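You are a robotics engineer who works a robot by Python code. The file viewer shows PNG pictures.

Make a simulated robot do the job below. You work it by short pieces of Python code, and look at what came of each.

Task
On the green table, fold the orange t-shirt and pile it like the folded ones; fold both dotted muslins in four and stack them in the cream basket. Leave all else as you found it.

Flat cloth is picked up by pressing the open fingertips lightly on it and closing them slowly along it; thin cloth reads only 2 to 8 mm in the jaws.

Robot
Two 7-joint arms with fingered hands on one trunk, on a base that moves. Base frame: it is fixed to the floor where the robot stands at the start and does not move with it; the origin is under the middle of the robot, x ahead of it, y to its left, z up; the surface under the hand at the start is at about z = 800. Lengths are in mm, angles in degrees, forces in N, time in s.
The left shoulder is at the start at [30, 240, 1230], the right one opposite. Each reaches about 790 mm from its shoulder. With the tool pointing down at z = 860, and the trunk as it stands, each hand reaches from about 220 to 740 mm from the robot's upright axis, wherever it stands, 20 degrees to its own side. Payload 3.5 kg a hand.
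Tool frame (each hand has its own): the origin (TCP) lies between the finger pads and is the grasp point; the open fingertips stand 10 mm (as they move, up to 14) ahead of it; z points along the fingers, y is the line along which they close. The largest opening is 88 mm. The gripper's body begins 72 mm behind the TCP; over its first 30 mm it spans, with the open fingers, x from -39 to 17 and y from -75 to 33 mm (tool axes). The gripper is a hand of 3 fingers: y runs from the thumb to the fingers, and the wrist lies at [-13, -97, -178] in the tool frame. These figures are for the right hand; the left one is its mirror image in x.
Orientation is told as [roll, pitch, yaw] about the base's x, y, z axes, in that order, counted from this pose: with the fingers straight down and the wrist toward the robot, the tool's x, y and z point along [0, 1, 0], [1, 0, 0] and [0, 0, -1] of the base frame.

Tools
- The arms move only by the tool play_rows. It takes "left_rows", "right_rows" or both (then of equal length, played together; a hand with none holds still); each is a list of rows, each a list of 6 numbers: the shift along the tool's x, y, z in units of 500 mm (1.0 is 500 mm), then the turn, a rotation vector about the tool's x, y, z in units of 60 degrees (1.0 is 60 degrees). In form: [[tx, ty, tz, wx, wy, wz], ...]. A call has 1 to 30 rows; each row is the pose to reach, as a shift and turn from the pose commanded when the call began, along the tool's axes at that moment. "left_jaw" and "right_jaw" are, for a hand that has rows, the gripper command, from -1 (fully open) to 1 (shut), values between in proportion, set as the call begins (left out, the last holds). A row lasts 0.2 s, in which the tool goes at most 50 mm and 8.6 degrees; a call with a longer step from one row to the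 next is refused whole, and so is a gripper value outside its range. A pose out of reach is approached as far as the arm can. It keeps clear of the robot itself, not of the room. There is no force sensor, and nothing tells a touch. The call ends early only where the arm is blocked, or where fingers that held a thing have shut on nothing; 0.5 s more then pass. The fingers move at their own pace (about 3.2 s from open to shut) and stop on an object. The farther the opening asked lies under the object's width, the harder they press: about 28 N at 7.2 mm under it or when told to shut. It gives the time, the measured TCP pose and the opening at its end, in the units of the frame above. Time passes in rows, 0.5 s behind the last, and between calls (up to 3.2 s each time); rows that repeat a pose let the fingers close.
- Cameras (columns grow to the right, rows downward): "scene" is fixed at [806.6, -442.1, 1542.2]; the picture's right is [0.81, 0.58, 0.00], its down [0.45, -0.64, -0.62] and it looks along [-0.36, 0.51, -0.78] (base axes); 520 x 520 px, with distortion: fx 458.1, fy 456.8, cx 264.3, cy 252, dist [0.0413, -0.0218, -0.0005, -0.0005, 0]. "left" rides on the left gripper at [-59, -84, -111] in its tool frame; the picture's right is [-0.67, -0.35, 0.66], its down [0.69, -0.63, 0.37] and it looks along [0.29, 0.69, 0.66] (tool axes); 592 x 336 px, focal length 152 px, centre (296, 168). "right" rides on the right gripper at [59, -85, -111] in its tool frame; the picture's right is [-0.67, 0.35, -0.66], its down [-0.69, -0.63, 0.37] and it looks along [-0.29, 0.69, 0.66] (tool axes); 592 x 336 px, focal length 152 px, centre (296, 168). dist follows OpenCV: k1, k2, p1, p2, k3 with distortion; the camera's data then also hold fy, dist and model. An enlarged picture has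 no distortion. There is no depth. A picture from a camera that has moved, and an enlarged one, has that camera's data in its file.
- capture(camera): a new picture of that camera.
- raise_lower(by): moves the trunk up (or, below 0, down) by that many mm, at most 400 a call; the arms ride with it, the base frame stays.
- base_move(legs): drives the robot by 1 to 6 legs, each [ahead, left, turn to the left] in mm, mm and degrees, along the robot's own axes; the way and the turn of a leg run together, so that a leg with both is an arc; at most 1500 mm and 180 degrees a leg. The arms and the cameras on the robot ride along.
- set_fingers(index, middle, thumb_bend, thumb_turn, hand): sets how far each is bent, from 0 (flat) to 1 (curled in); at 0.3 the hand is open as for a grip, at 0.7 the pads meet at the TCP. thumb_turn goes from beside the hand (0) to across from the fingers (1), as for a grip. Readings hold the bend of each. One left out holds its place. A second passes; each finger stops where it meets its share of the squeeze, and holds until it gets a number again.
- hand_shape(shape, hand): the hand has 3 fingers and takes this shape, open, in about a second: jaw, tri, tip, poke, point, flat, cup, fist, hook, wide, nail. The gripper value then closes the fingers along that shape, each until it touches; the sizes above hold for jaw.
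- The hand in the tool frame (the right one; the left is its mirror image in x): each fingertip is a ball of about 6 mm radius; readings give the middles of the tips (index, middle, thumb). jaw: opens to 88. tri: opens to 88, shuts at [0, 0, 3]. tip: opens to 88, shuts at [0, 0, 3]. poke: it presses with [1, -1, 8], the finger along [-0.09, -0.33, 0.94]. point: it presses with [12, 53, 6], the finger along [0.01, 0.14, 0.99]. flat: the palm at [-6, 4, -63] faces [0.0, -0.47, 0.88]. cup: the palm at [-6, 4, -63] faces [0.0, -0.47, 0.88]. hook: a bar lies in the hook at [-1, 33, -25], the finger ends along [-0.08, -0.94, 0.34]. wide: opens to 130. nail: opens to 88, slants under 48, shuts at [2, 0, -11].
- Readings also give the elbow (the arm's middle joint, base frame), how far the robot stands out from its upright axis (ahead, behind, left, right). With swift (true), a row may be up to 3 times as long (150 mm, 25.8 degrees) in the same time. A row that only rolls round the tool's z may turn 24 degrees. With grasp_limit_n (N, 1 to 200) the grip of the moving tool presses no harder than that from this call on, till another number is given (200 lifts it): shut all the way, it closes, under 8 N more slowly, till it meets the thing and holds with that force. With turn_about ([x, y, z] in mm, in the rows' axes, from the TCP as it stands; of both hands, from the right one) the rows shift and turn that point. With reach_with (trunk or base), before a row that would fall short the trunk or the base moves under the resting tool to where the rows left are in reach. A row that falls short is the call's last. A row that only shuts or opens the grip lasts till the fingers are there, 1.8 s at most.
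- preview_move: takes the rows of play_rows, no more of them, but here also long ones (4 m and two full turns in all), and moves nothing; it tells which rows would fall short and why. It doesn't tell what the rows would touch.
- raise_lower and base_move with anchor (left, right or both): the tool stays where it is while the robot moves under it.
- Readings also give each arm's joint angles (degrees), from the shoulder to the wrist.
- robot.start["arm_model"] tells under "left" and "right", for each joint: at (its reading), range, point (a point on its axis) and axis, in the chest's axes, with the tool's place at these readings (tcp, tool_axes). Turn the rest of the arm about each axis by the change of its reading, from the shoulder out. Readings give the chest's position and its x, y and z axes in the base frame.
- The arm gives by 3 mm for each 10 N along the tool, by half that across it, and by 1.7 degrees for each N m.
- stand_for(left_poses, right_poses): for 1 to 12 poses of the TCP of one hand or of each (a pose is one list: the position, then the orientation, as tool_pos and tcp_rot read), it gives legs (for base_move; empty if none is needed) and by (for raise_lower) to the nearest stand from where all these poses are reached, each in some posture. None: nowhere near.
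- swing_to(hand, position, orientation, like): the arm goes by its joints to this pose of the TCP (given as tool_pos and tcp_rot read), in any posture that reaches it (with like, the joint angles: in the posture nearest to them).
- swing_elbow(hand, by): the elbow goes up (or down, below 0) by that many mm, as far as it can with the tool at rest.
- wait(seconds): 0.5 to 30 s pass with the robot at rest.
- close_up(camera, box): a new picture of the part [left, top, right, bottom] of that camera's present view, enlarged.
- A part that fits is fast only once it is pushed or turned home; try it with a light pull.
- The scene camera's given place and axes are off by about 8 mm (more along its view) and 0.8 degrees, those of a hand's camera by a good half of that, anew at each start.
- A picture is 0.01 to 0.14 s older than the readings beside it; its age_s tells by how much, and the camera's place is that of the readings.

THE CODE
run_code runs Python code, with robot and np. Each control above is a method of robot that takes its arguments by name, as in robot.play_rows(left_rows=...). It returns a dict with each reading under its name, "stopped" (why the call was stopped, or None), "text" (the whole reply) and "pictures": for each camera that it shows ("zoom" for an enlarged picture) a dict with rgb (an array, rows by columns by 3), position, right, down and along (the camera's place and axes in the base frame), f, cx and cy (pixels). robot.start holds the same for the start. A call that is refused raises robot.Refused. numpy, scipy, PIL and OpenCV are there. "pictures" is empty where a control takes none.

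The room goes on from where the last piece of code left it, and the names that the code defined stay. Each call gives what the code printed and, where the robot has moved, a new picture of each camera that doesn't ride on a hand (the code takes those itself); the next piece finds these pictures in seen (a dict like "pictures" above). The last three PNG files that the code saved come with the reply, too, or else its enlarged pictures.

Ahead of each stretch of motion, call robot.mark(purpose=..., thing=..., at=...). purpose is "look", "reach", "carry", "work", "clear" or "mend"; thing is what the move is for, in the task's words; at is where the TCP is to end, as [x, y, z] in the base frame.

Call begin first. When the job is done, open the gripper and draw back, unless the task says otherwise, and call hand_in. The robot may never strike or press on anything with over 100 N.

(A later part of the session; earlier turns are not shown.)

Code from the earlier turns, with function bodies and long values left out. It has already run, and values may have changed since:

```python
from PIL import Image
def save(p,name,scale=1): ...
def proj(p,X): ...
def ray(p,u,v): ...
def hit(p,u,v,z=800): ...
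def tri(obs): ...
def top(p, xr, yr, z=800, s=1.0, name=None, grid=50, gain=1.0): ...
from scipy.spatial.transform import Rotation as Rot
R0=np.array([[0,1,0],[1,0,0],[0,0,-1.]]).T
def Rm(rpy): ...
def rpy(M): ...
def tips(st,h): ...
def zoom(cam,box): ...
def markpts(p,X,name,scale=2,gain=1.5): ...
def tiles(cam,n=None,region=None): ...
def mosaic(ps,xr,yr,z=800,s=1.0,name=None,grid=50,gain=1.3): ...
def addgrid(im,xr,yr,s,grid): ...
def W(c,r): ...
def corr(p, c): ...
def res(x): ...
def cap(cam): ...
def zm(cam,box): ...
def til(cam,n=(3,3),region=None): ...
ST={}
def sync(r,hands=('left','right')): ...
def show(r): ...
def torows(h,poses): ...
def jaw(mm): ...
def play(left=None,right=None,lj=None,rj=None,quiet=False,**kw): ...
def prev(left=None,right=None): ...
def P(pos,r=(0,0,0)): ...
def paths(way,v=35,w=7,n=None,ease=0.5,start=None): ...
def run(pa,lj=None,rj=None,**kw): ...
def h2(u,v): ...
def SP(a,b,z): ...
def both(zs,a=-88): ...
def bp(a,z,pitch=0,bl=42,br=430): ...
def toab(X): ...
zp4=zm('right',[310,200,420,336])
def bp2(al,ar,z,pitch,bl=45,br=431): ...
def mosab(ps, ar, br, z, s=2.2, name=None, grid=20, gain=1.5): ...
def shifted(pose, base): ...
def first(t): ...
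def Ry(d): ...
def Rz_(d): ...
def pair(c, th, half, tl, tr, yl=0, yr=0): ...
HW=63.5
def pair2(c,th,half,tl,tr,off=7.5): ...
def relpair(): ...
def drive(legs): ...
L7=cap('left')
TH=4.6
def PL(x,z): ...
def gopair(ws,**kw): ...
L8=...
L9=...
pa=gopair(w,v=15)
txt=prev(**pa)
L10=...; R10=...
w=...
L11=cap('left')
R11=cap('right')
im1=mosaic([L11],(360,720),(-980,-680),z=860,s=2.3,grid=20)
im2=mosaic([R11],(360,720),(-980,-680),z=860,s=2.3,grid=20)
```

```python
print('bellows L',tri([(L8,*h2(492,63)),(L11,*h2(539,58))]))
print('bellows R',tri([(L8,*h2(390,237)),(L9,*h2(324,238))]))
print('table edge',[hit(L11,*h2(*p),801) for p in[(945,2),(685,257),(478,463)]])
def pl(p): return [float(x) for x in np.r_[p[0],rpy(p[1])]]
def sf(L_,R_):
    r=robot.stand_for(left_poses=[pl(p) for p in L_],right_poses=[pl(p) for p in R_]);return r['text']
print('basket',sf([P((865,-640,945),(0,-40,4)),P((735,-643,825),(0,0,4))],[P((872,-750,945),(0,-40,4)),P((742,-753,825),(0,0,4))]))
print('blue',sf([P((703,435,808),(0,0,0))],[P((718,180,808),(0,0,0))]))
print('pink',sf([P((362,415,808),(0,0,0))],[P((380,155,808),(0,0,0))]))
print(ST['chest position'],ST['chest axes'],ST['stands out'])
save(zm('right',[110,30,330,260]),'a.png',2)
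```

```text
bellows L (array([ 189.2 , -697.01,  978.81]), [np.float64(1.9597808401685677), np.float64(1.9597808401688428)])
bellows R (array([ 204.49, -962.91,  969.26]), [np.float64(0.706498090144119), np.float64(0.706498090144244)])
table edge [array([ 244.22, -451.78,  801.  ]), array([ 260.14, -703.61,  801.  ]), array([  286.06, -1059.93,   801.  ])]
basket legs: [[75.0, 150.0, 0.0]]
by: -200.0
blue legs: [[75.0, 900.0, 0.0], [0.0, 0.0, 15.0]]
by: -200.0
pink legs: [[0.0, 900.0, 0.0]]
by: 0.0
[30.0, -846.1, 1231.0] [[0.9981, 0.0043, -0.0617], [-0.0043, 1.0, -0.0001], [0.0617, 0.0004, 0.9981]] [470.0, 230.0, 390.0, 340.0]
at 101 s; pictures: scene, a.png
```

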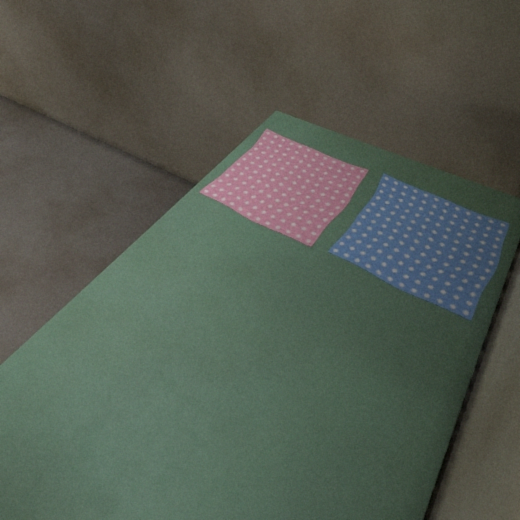

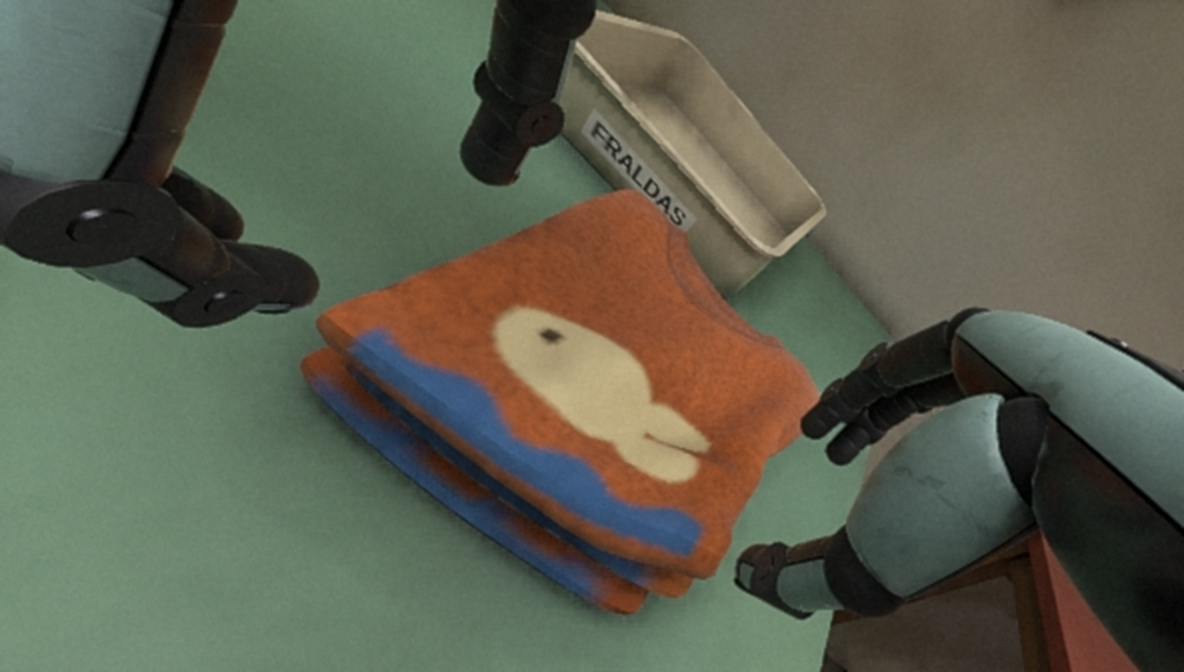

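```python
def rel2w(p,d=0):
    b=np.array(ST['robot x, y, heading']);Z=Rz_(b[2])
    return (Z@(p[0]+[0,0,d])+[b[0],b[1],0],Z@p[1])
def Rx(d): return Rot.from_euler('x',d,degrees=True).as_matrix()
def side(c,th,half,tilt=0,toe=0,roll=0):
    # hands side by side; th heading; tilt: fingers forward; toe-in; roll: wrists splayed
    Z=Rz_(th);c=np.array(c,float)
    return (c+Z@[0,half,0],Z@Ry(-tilt)@Rz_(-toe)@Rx(-roll)@R0),(c-Z@[0,half,0],Z@Ry(-tilt)@Rz_(toe)@Rx(roll)@R0)
pre=[(P((400,130,980),(0,0,-100)),P((420,-130,980))),side((420,0,960),0,150)]
def test(seq,d=0):
    s=[(rel2w(a),rel2w(b)) for a,b in pre]+[(rel2w(a,d),rel2w(b,d)) for a,b in seq]
    t=first(prev(left=[x[0] for x in s],right=[x[1] for x in s]))
    import re
    return re.sub(r'; (another|with reach|a shift|no other)[^)]*\)',')',t)
print('wrist check',side((0,0,0),0,55,0,0,10)[1][1]@np.array([-13,-97,-178]))
for toe,roll in[(0,0),(5,5),(8,8),(10,10),(12,12),(20,0),(0,15)]:
    print(toe,roll,test([side((480,0,860),0,55,0,toe,roll)]))
for d in(0,60,90,120):
    print('blue',d,test([side((695,0,860),0,128),side((695,0,806),0,128)],d))
    print('basket',d,test([side((600,0,1050),0,55,20,10,10),side((790,0,1040),0,55,45,10,10),side((790,0,940),0,55,42,10,10),side((720,0,880),0,55,20,10,10),side((655,0,822),0,55,0,10,10)],d))
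```

```text
wrist check [-97.   -43.71 173.04]
0 0 every row is in reach
5 5 every row is in reach
8 8 every row is in reach
10 10 every row is in reach
12 12 every row is in reach
20 0 every row is in reach
0 15 every row is in reach
blue 0 left hand would fall short: row 3, 4 (row 3: the arm is stretched; short by 5.0 mm and 0.0 degrees; the last pose is in reach with the trunk moved by -150.0 mm) | right hand would fall short: row 3, 4 (row 3: the arm is stretched; short by 6.0 mm and 0.0 degrees; the last pose is in reach with the trunk moved by -150.0 mm)
basket 0 left hand would fall short: row 5, 6 (row 5: the arm is stretched; short by 89.0 mm and 4.0 degrees) | right hand would fall short: row 5, 6 (row 5: the arm is stretched; short by 89.0 mm and 3.0 degrees)
blue 60 left hand would fall short: row 4 (row 4: the arm is stretched; short by 7.0 mm and 0.0 degrees; the last pose is in reach with the trunk moved by -100.0 mm) | right hand would fall short: row 4 (row 4: the arm is stretched; short by 8.0 mm and 0.0 degrees; the last pose is in reach with the trunk moved by -100.0 mm)
basket 60 left hand would fall short: row 5 (row 5: the arm is stretched; short by 32.0 mm and 1.0 degrees) | right hand would fall short: row 5 (row 5: the arm is stretched; short by 32.0 mm and 1.0 degrees)
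blue 90 every row is in reach
basket 90 every row is in reach
blue 120 every row is in reach
basket 120 every row is in reach
at 101 s; pictures: scene
```

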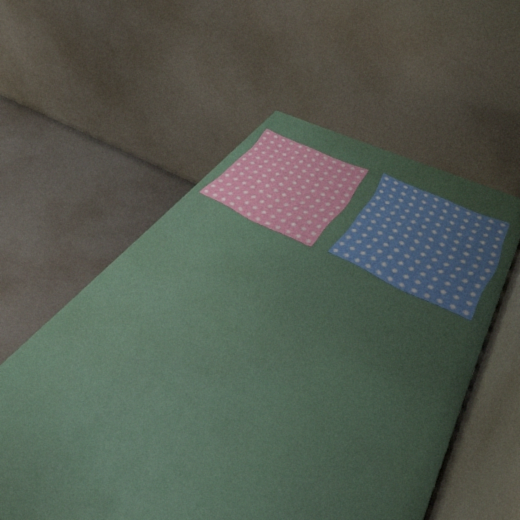

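```python
def shortt(t):
    import re
    if t.startswith('every'): return 'OK'
    return ' '.join(m[0][0]+':'+m[1][:22]+'/'+m[2]+'/'+m[3] for m in re.findall(r'(left|right) hand would fall short: [^(]*\(row \d+: ([^;]*); short by ([\d.]+) mm and ([\d.]+)',t))
for d in(0,90):
  for th in(90,75,60):
    for c in[(420,60),(420,140),(480,60),(480,140)]:
        seq=[side((c[0],c[1]/2,900),th/2,90,0,5,5),side((c[0],c[1],880),th,55,0,8,8),side((c[0],c[1],807),th,55,0,8,8),side((c[0],c[1],980),th,55,0,8,8)]
        print(d,th,c,shortt(test(seq,d)))
```

```text
0 90 (420, 60) OK
0 90 (420, 140) r:the arm is stretched/61.0/0.0
0 90 (480, 60) r:the arm is stretched/12.0/6.0
0 90 (480, 140) r:the arm is stretched/44.0/16.0
0 75 (420, 60) OK
0 75 (420, 140) OK
0 75 (480, 60) r:the arm is stretched/25.0/0.0
0 75 (480, 140) r:the arm is stretched/13.0/4.0
0 60 (420, 60) OK
0 60 (420, 140) OK
0 60 (480, 60) OK
0 60 (480, 140) r:the arm is stretched/15.0/0.0
90 90 (420, 60) OK
90 90 (420, 140) OK
90 90 (480, 60) r:the arm is stretched/34.0/0.0
90 90 (480, 140) r:the arm is stretched/23.0/8.0
90 75 (420, 60) OK
90 75 (420, 140) OK
90 75 (480, 60) l:joint 6, 7 at its end /1.0/4.0
90 75 (480, 140) l:joint 6, 7 at its end /1.0/8.0 r:the arm is stretched/24.0/0.0
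90 60 (420, 60) l:joint 6, 7 at its end /0.0/3.0
90 60 (420, 140) l:joint 6, 7 at its end /1.0/8.0
90 60 (480, 60) l:joint 6, 7 at its end /3.0/15.0
90 60 (480, 140) l:joint 6, 7 at its end /2.0/19.0
at 101 s; pictures: scene
```

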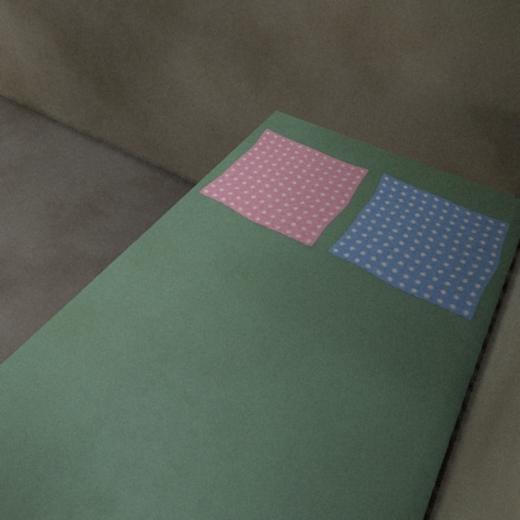

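```python
robot.mark(purpose='reach',thing='pink dotted muslin',at=[365,412,807])
wl=[rel2w(P((365,190,960),(0,0,-110))),rel2w(P((378,290,945),(0,0,-50))),rel2w(P((378,345,925),(0,0,2.5)))]
wr=[rel2w(P((380,-40,955),(0,-6,4))),rel2w(P((388,30,945),(0,-3,3))),rel2w(P((390,88,925),(0,0,2.5)))]
pa=paths({'left':wl,'right':wr},v=35,w=8.2,ease=0.0)
txt=prev(**pa);print(len(pa['left']),txt)
if txt.startswith('every row'):
    r=run(pa)
    print(r['left_joint angles'],r['right_joint angles'],r['left_elbow'],r['right_elbow'])
    r=drive([[-52,905,0]])
    T=til('scene',(3,3),[180,90,520,340])
    mosaic(T,(180,900),(80,500),z=802,s=1.8,name='a.png',grid=20)
```

```text
22 every row is in reach
left fingertips at the last pose, as now bent (base frame): [[445.0, -505.0, 922.0], [444.0, -491.0, 922.0], [388.0, -503.0, 923.0]]
right fingertips at the last pose, as now bent (base frame): [[459.0, -750.0, 924.0], [460.0, -764.0, 924.0], [402.0, -758.0, 925.0]]
t 106.5 stopped: None base [41.8, -847.5, 0.3]
  left [416.9, -501.1, 925.0] [-0.3, -0.1, 3.0] open 44.1 err [-1.09 -0.57  0.  ]
  right [431.2, -756.9, 926.9] [0.3, -0.3, 2.6] open 44.5 err [-0.13  0.56  1.9 ]
[-1.2, 67.1, -11.8, 129.6, 57.3, -77.6, 70.1] [39.2, -1.9, -52.8, 101.0, 41.0, -128.9, 106.9] [81.0, -330.0, 1106.0] [256.0, -1030.0, 993.0]
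t 111.3 stopped: None base [-18.3, 29.9, 0.6]
  left [357.0, 375.4, 925.1] [-0.2, -0.2, 3.1] open 44.1 err [ 0.93 -3.44  0.1 ]
  right [372.3, 119.9, 927.0] [0.3, -0.3, 2.8] open 44.5 err [ 1.54 -2.08  2.  ]
at 111 s; pictures: scene, a.png
```

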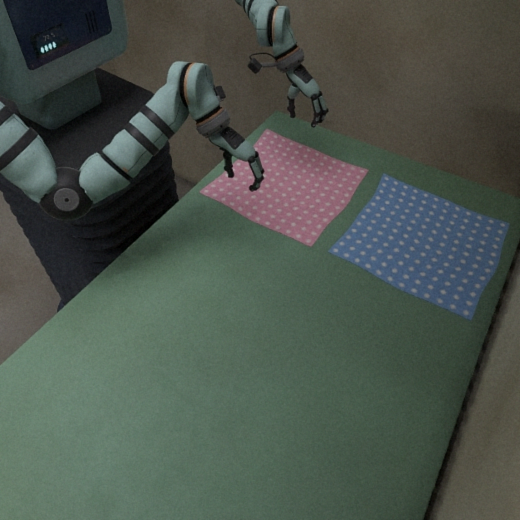

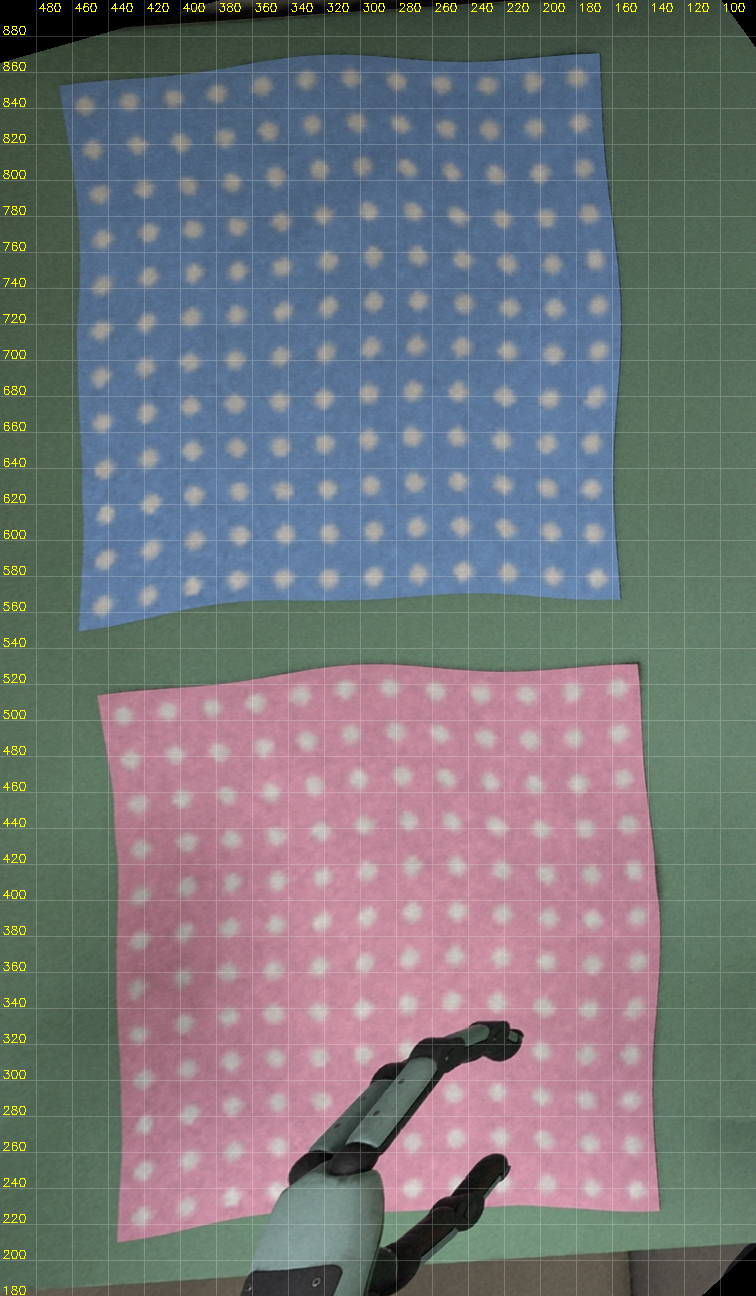

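```python
sync(r)
TLp=cap('left');TRp=cap('right')
im1=mosaic([TLp],(180,600),(80,500),z=802,s=1.7,grid=20);im2=mosaic([TRp],(180,600),(80,500),z=802,s=1.7,grid=20)
Image.fromarray(np.hstack([im1,im2])).save('a.png')
def pinchpair(pl_,pr_,z,tilt=1.5):
    d=np.array(pl_,float)-pr_;th=np.degrees(np.arctan2(-d[0],d[1]))
    return side(np.r_[(np.array(pl_)+pr_)/2,z],th,np.linalg.norm(d)/2,tilt)
w=[pinchpair((369,412),(381,156),z) for z in(860,825)]
pa=gopair(w,v=28,ease=0.3)
for z in(814,808,805.5):
    a,b=pinchpair((369,412),(381,156),z);pa['left'].append(a);pa['right'].append(b)
print(len(pa['left']),prev(**pa))
```

```text
8 every row is in reach
left fingertips at the last pose, as now bent (base frame): [[397.0, 410.0, 803.0], [397.0, 424.0, 803.0], [340.0, 412.0, 802.0]]
right fingertips at the last pose, as now bent (base frame): [[409.0, 164.0, 803.0], [409.0, 150.0, 803.0], [352.0, 156.0, 803.0]]
at 111 s; pictures: scene, a.png
```

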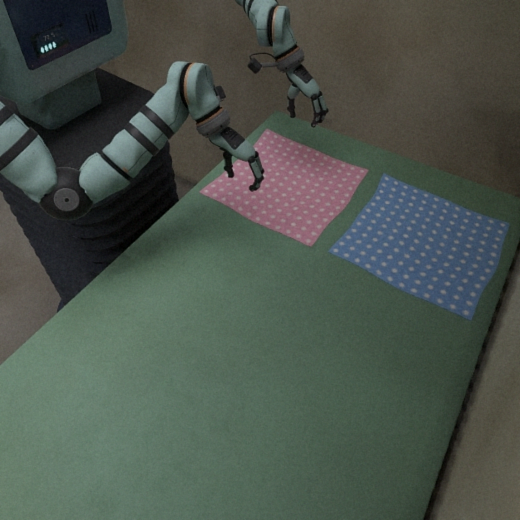

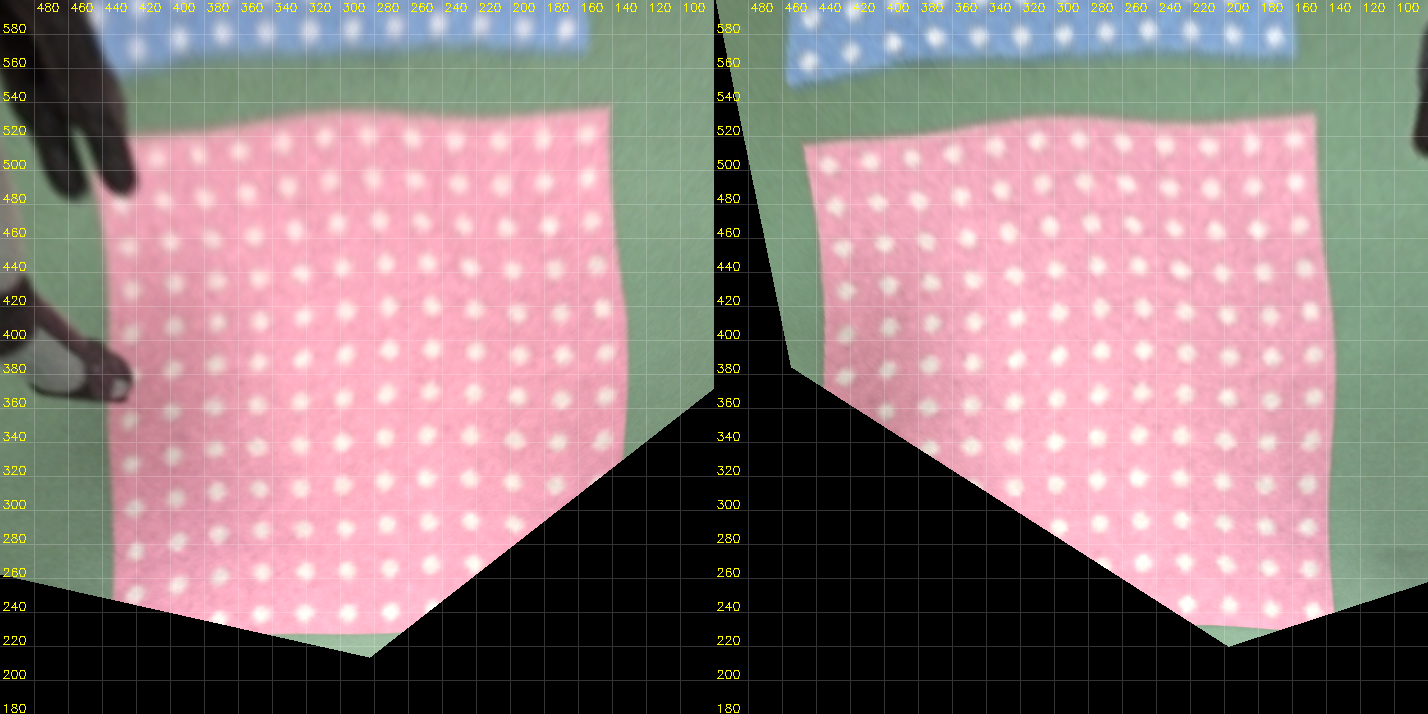

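```python
r=run(pa)
l,rr=pa['left'][-1],pa['right'][-1]
r=play(left=[l]*8,right=[rr]*8,lj=1,rj=1)
print(r['left_fingertips'],r['right_fingertips'])
robot.mark(purpose='work',thing='pink dotted muslin',at=[369,412,970])
w=[pinchpair((369,412),(381,156),825),pinchpair((369,413),(381,155),880)]
r=run(gopair(w,v=18))
save(cap('left'),'a.png',2);save(cap('right'),'b.png',2)
save(zm('scene',[160,70,400,310]),'c.png',2)
```

```text
t 113.4 stopped: None base [-18.3, 29.8, 0.6]
  left [368.5, 411.8, 810.3] [-0.1, -1.2, 2.6] open 44.1 err [-0.5 -0.2  4.8]
  right [379.8, 157.5, 810.2] [0.1, -1.0, 2.9] open 44.1 err [-1.2  1.5  4.7]
t 117.1 stopped: None base [-18.3, 29.8, 0.6]
  left [368.6, 412.0, 809.7] [-0.2, -1.4, 2.7] open 0.0 err [-0.4  0.   4.2]
  right [379.8, 157.9, 809.2] [0.1, -1.3, 2.8] open 0.0 err [-1.2  1.9  3.7]
[[-4.5, -3.6, 1.0], [7.6, -9.0, -1.4], [1.6, -14.9, 2.0]] [[4.7, -2.7, 2.2], [-8.6, -4.4, 1.4], [-1.3, -12.1, 1.6]]
t 118.7 stopped: None base [-18.3, 29.8, 0.6]
  left [368.7, 413.7, 879.9] [-0.1, -1.4, 2.7] open 0.0 err [-0.3  0.7 -0.1]
  right [380.6, 156.3, 880.1] [0.0, -1.4, 2.8] open 0.0 err [-0.4  1.3  0.1]
at 119 s; pictures: scene, a.png, b.png, c.png
```

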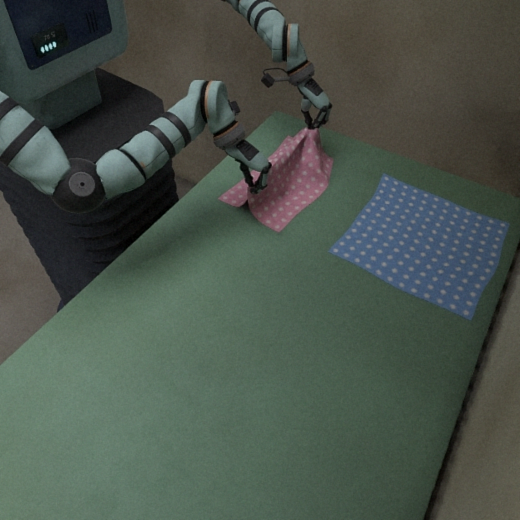

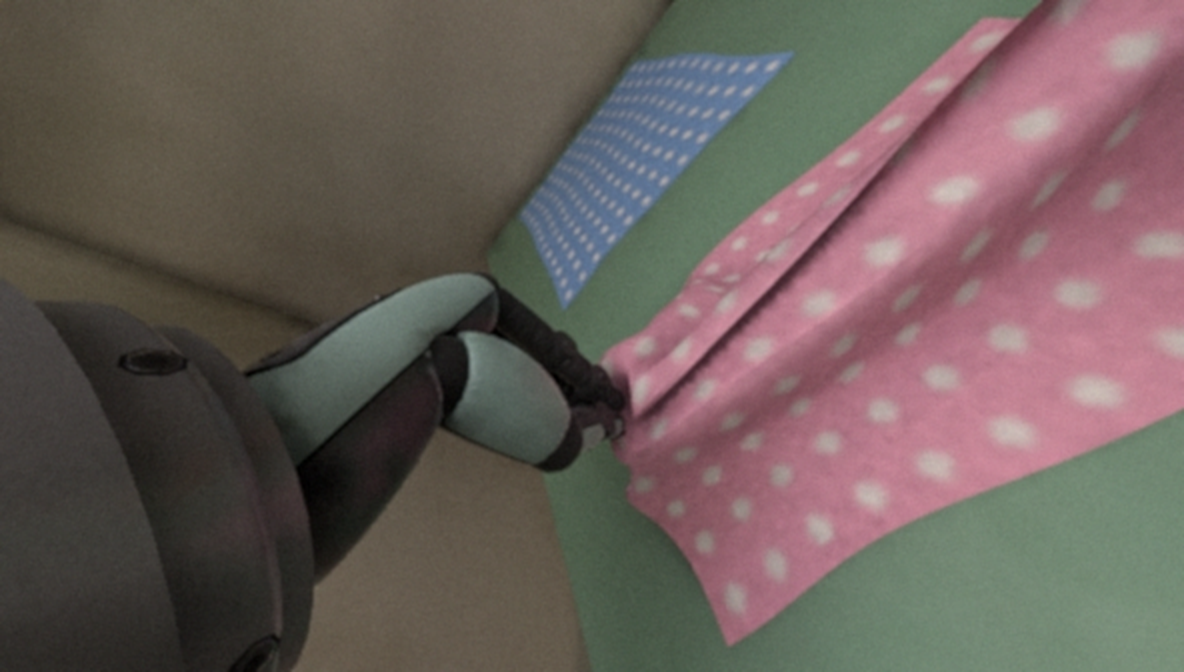

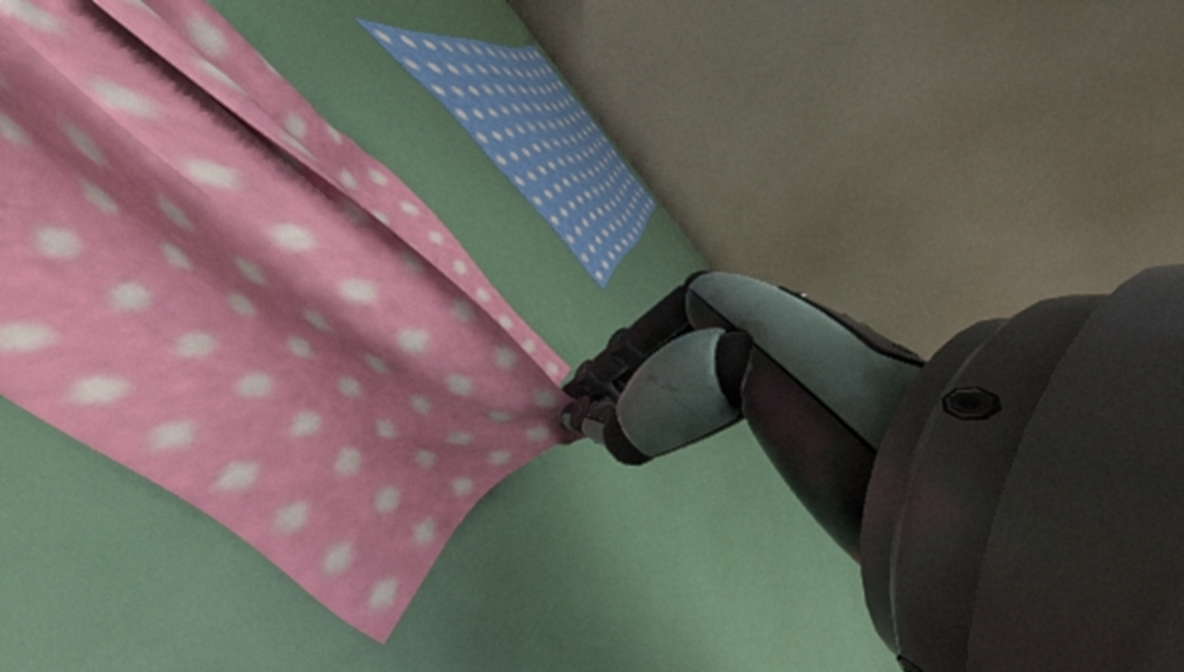

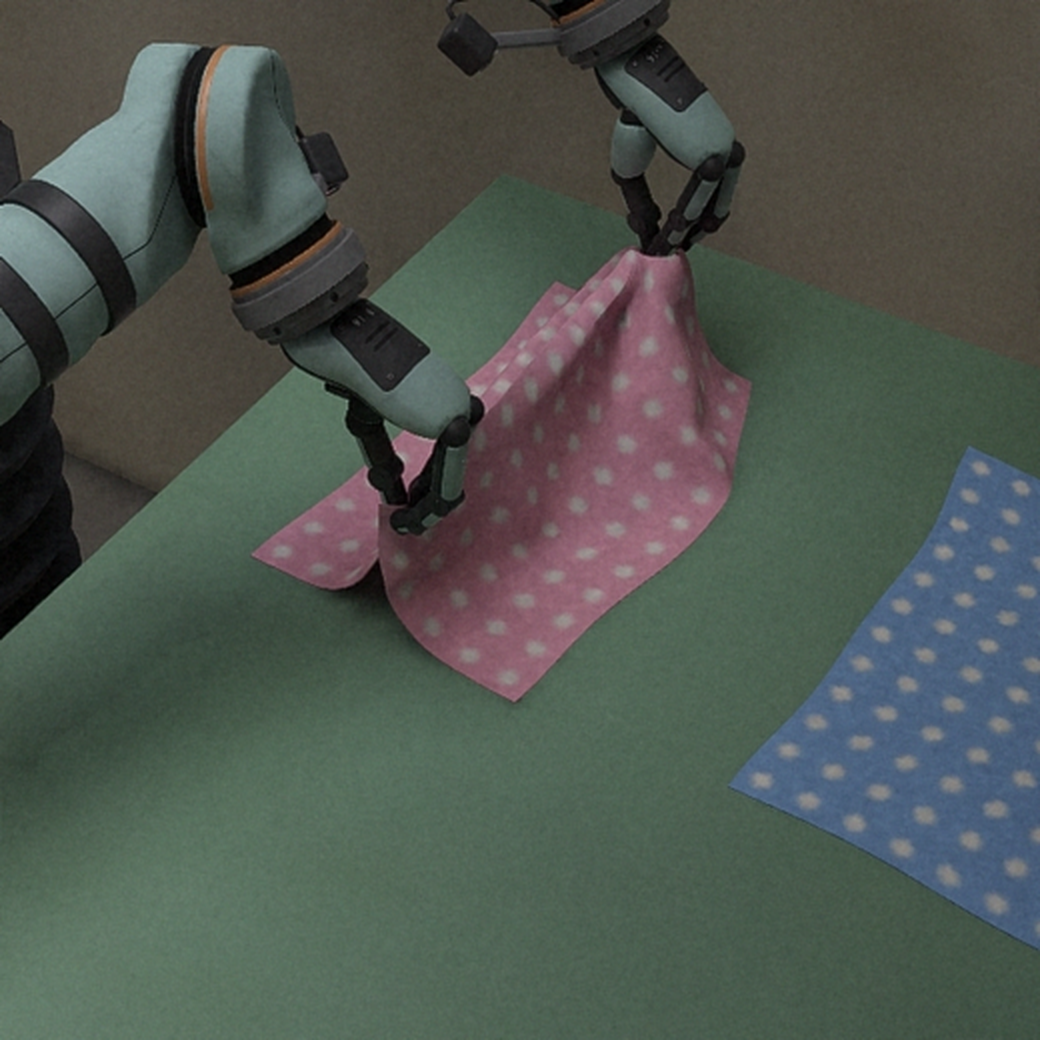

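```python
print(r['left_fingertips'],r['right_fingertips'])
save(zm('scene',[285,105,335,155]),'a.png',2)
save(zm('scene',[230,160,290,220]),'b.png',2)
a=zm('left',[270,150,370,260])['rgb'];b=zm('right',[220,150,320,260])['rgb']
Image.fromarray(np.vstack([a,b])).resize((1036,1176),Image.LANCZOS).save('c.png')
```

```text
[[-3.8, -6.0, -0.3], [9.5, -9.0, 0.5], [1.4, -12.1, 1.3]] [[5.3, -4.0, 1.1], [-8.6, -4.4, 1.4], [-0.7, -11.4, 1.3]]
at 119 s; pictures: a.png, b.png, c.png
```

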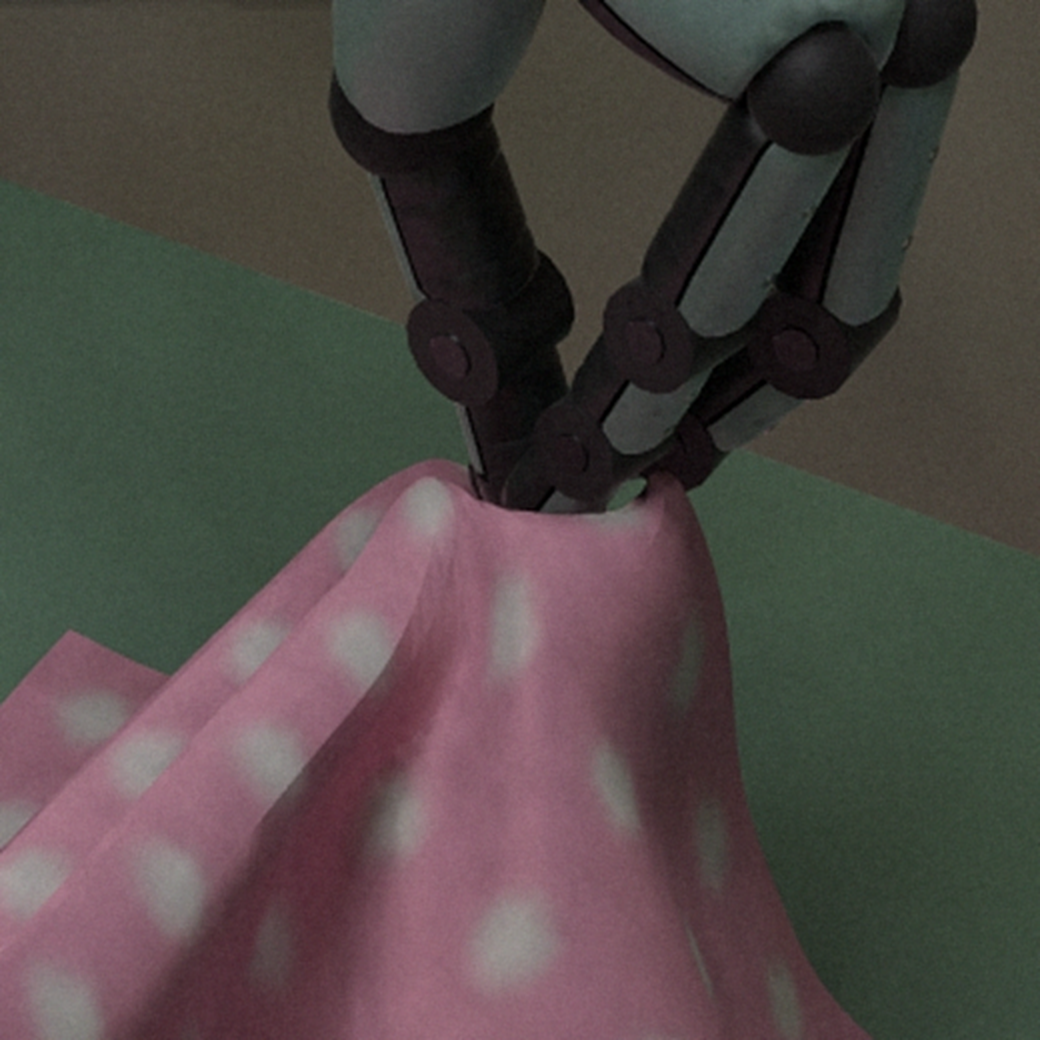

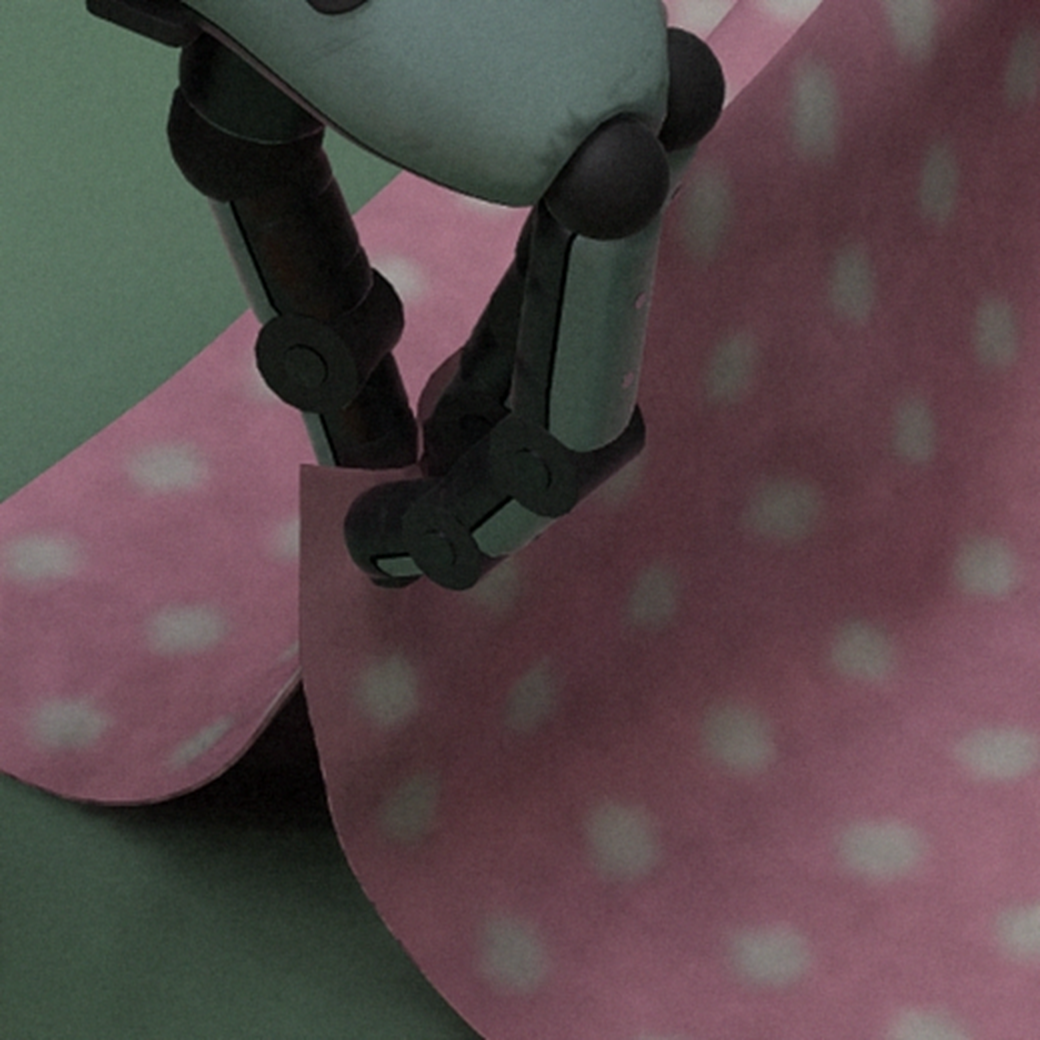

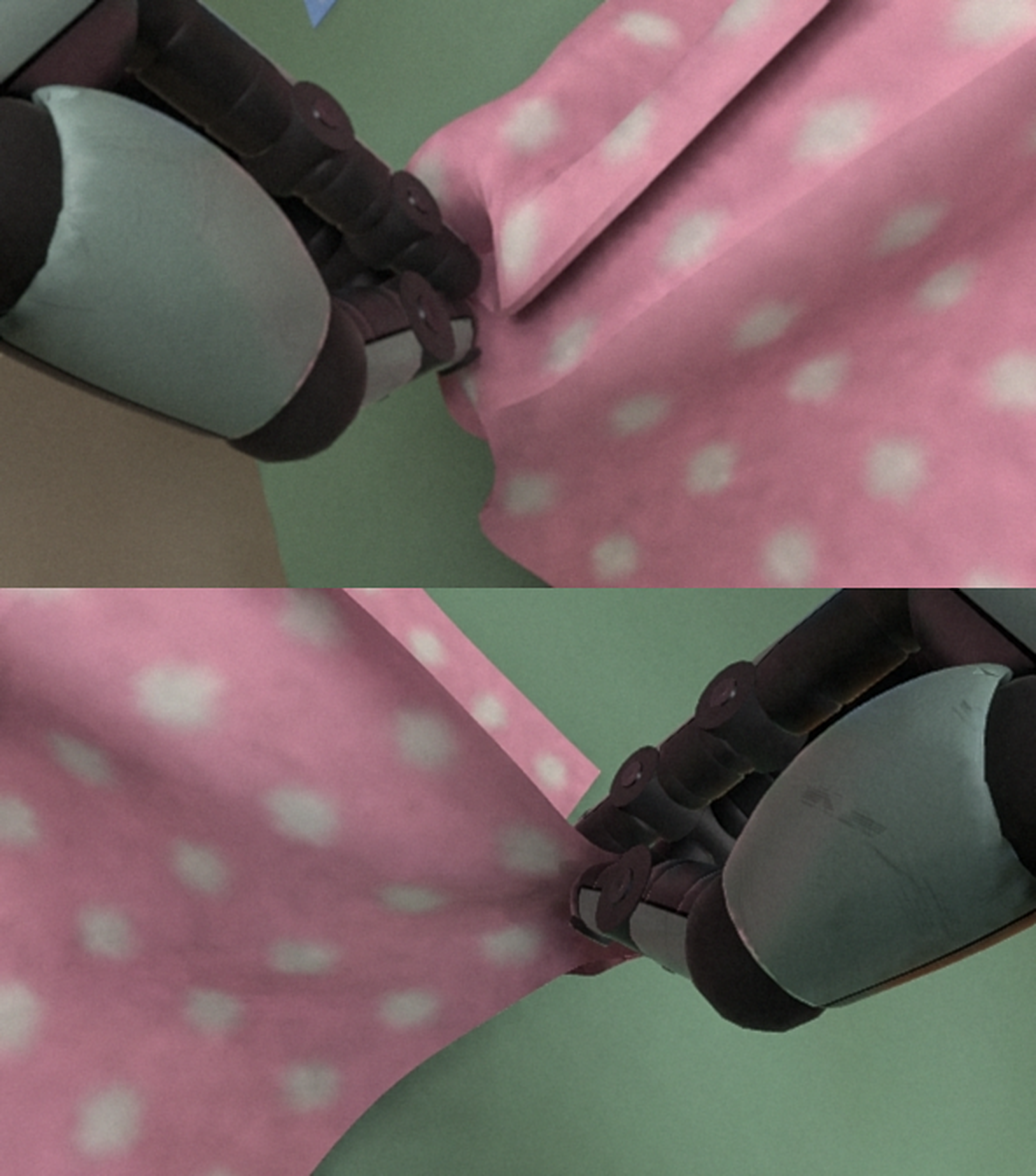

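```python
fv=lambda th:np.array([np.cos(np.radians(th)),np.sin(np.radians(th)),0])
cE=np.array([347,-61,0.])
w=[side((378,280,950),3,131,1.5),side((450,150,972),9,132,3),side(cE+205*fv(15)+[0,0,962],15,132,5)]
pa=gopair(w,v=26)
txt=prev(**pa);print(len(pa['left']),txt)
if txt.startswith('every row'):
    r=run(pa)
    La=cap('left');Ra=cap('right');save(La,'a.png',2);save(Ra,'b.png',2)
    za=zm('scene',[170,130,410,370]);save(za,'c.png',2)
```

```text
19 every row is in reach
left fingertips at the last pose, as now bent (base frame): [[506.0, 116.0, 961.0], [501.0, 128.0, 961.0], [499.0, 120.0, 960.0]]
right fingertips at the last pose, as now bent (base frame): [[574.0, -130.0, 961.0], [578.0, -143.0, 960.0], [569.0, -138.0, 960.0]]
t 123.6 stopped: None base [-18.3, 29.8, 0.6]
  left [511.3, 121.4, 961.8] [0.0, -5.1, 14.8] open 2.3 err [ 0.45  1.84 -0.2 ]
  right [579.5, -133.7, 961.9] [-0.2, -4.9, 14.9] open 0.0 err [ 0.32  1.74 -0.1 ]
at 124 s; pictures: scene, a.png, b.png, c.png
```

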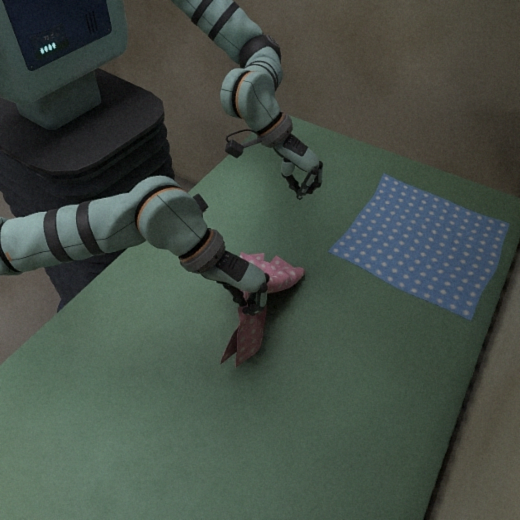

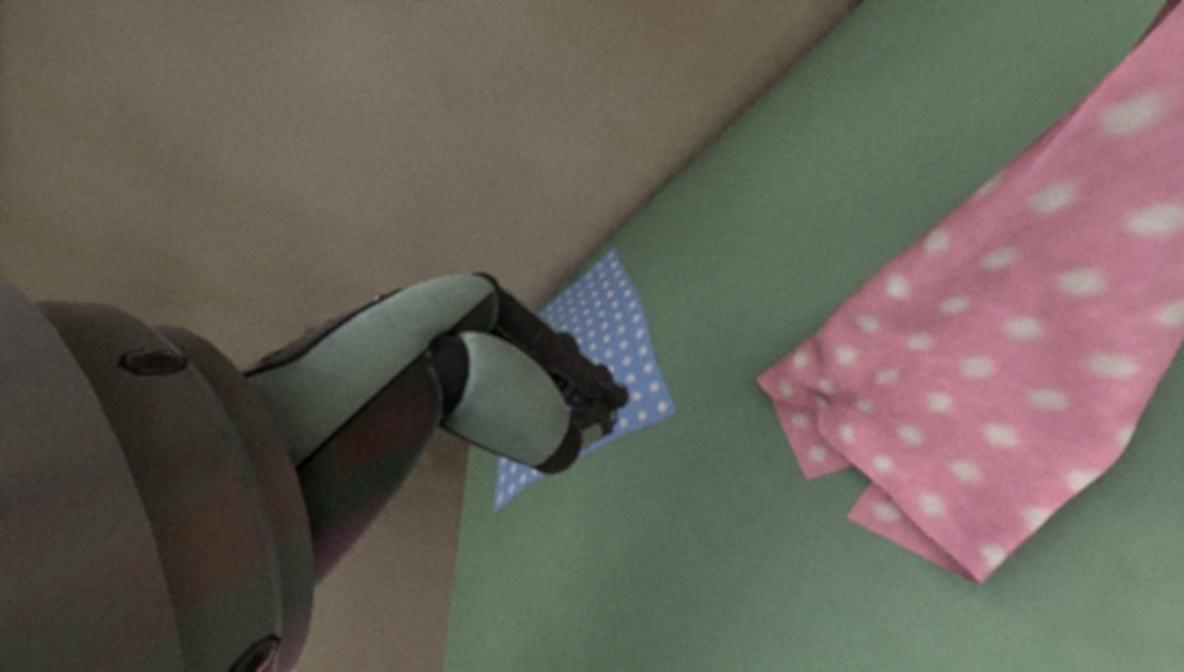

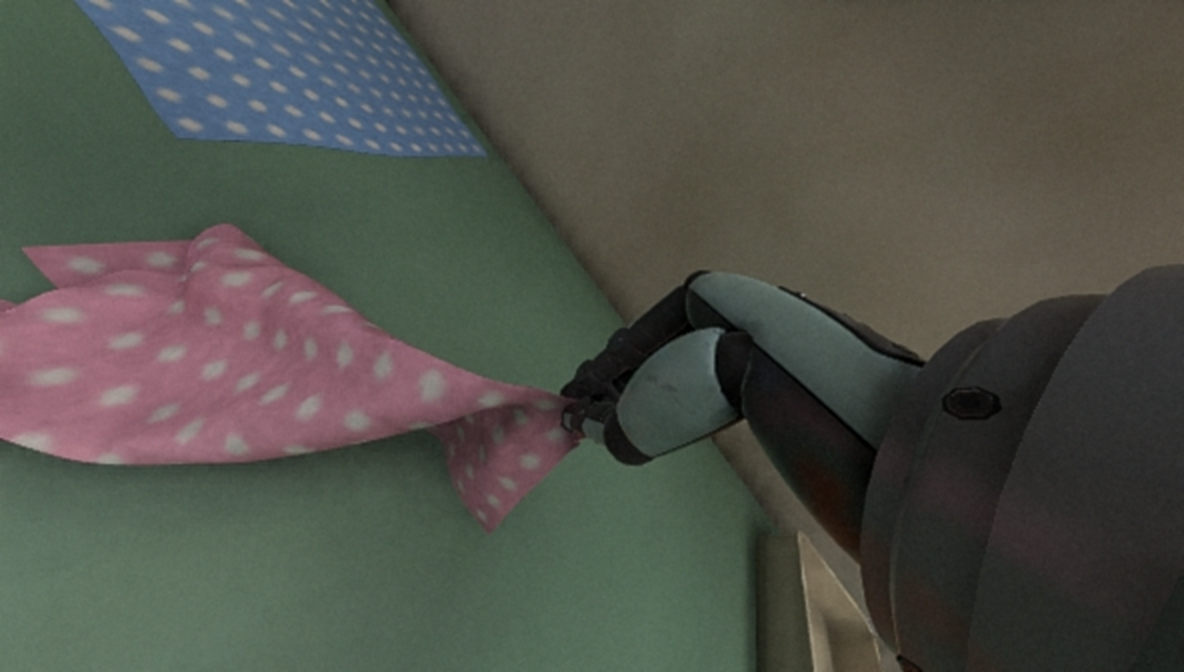

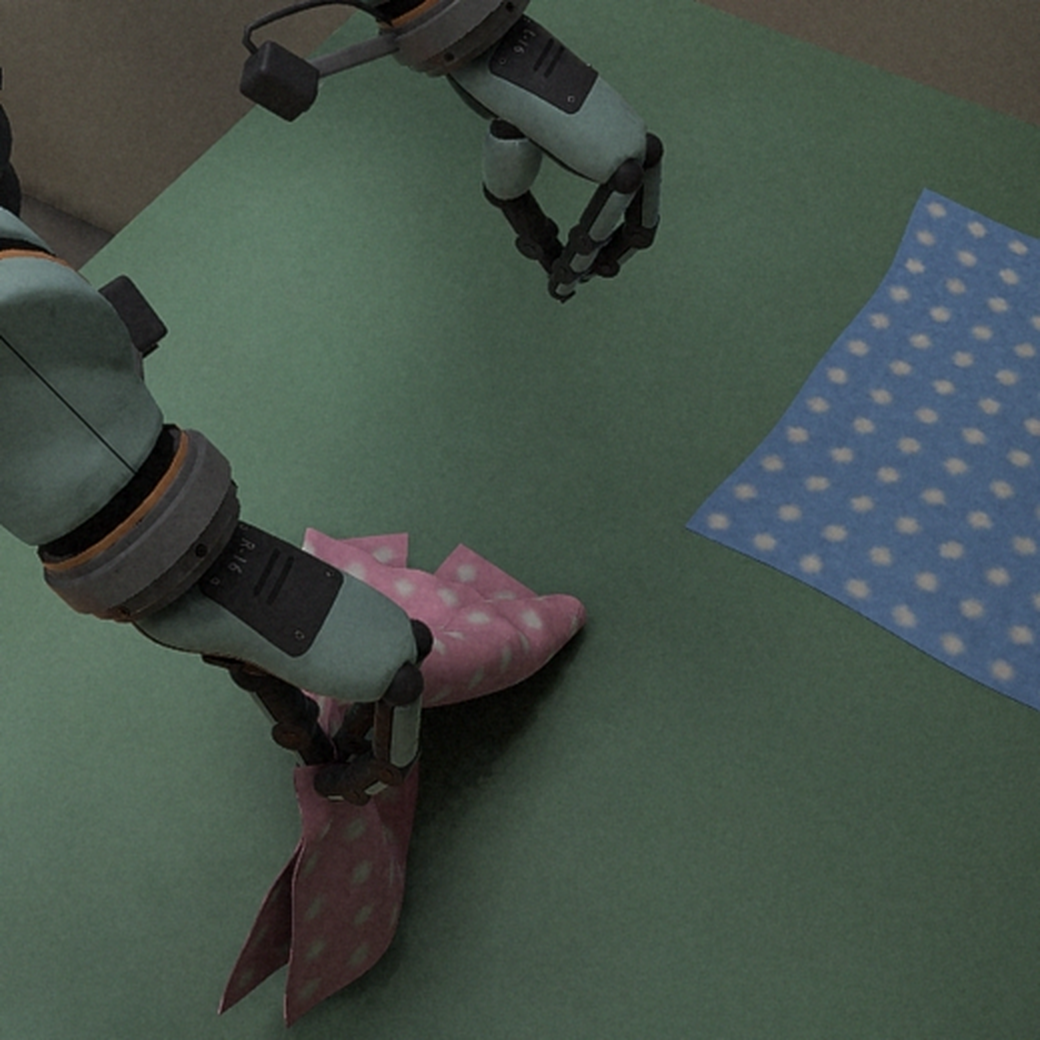

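```python
print(r['left_fingertips'],r['right_fingertips'],r['left_bend'],r['right_bend'])
TLa=til('left',(2,2),[360,100,592,310])
mosaic(TLa,(380,620),(-80,140),z=806,s=4,grid=20,name='a.png',gain=1.1)
zs=zm('scene',[230,235,320,325]);save(zs,'b.png',2)
zr_=zm('right',[0,90,200,250]);save(zr_,'c.png',2)
```

```text
[[-6.1, -0.5, 1.4], [10.6, 1.8, 3.7], [3.4, -10.5, 0.3]] [[5.3, -4.0, 1.1], [-8.6, -4.4, 1.4], [-0.7, -11.4, 1.3]] [0.71, 0.71, 0.6, 1.0] [0.72, 0.73, 0.62, 1.0]
at 124 s; pictures: a.png, b.png, c.png
```

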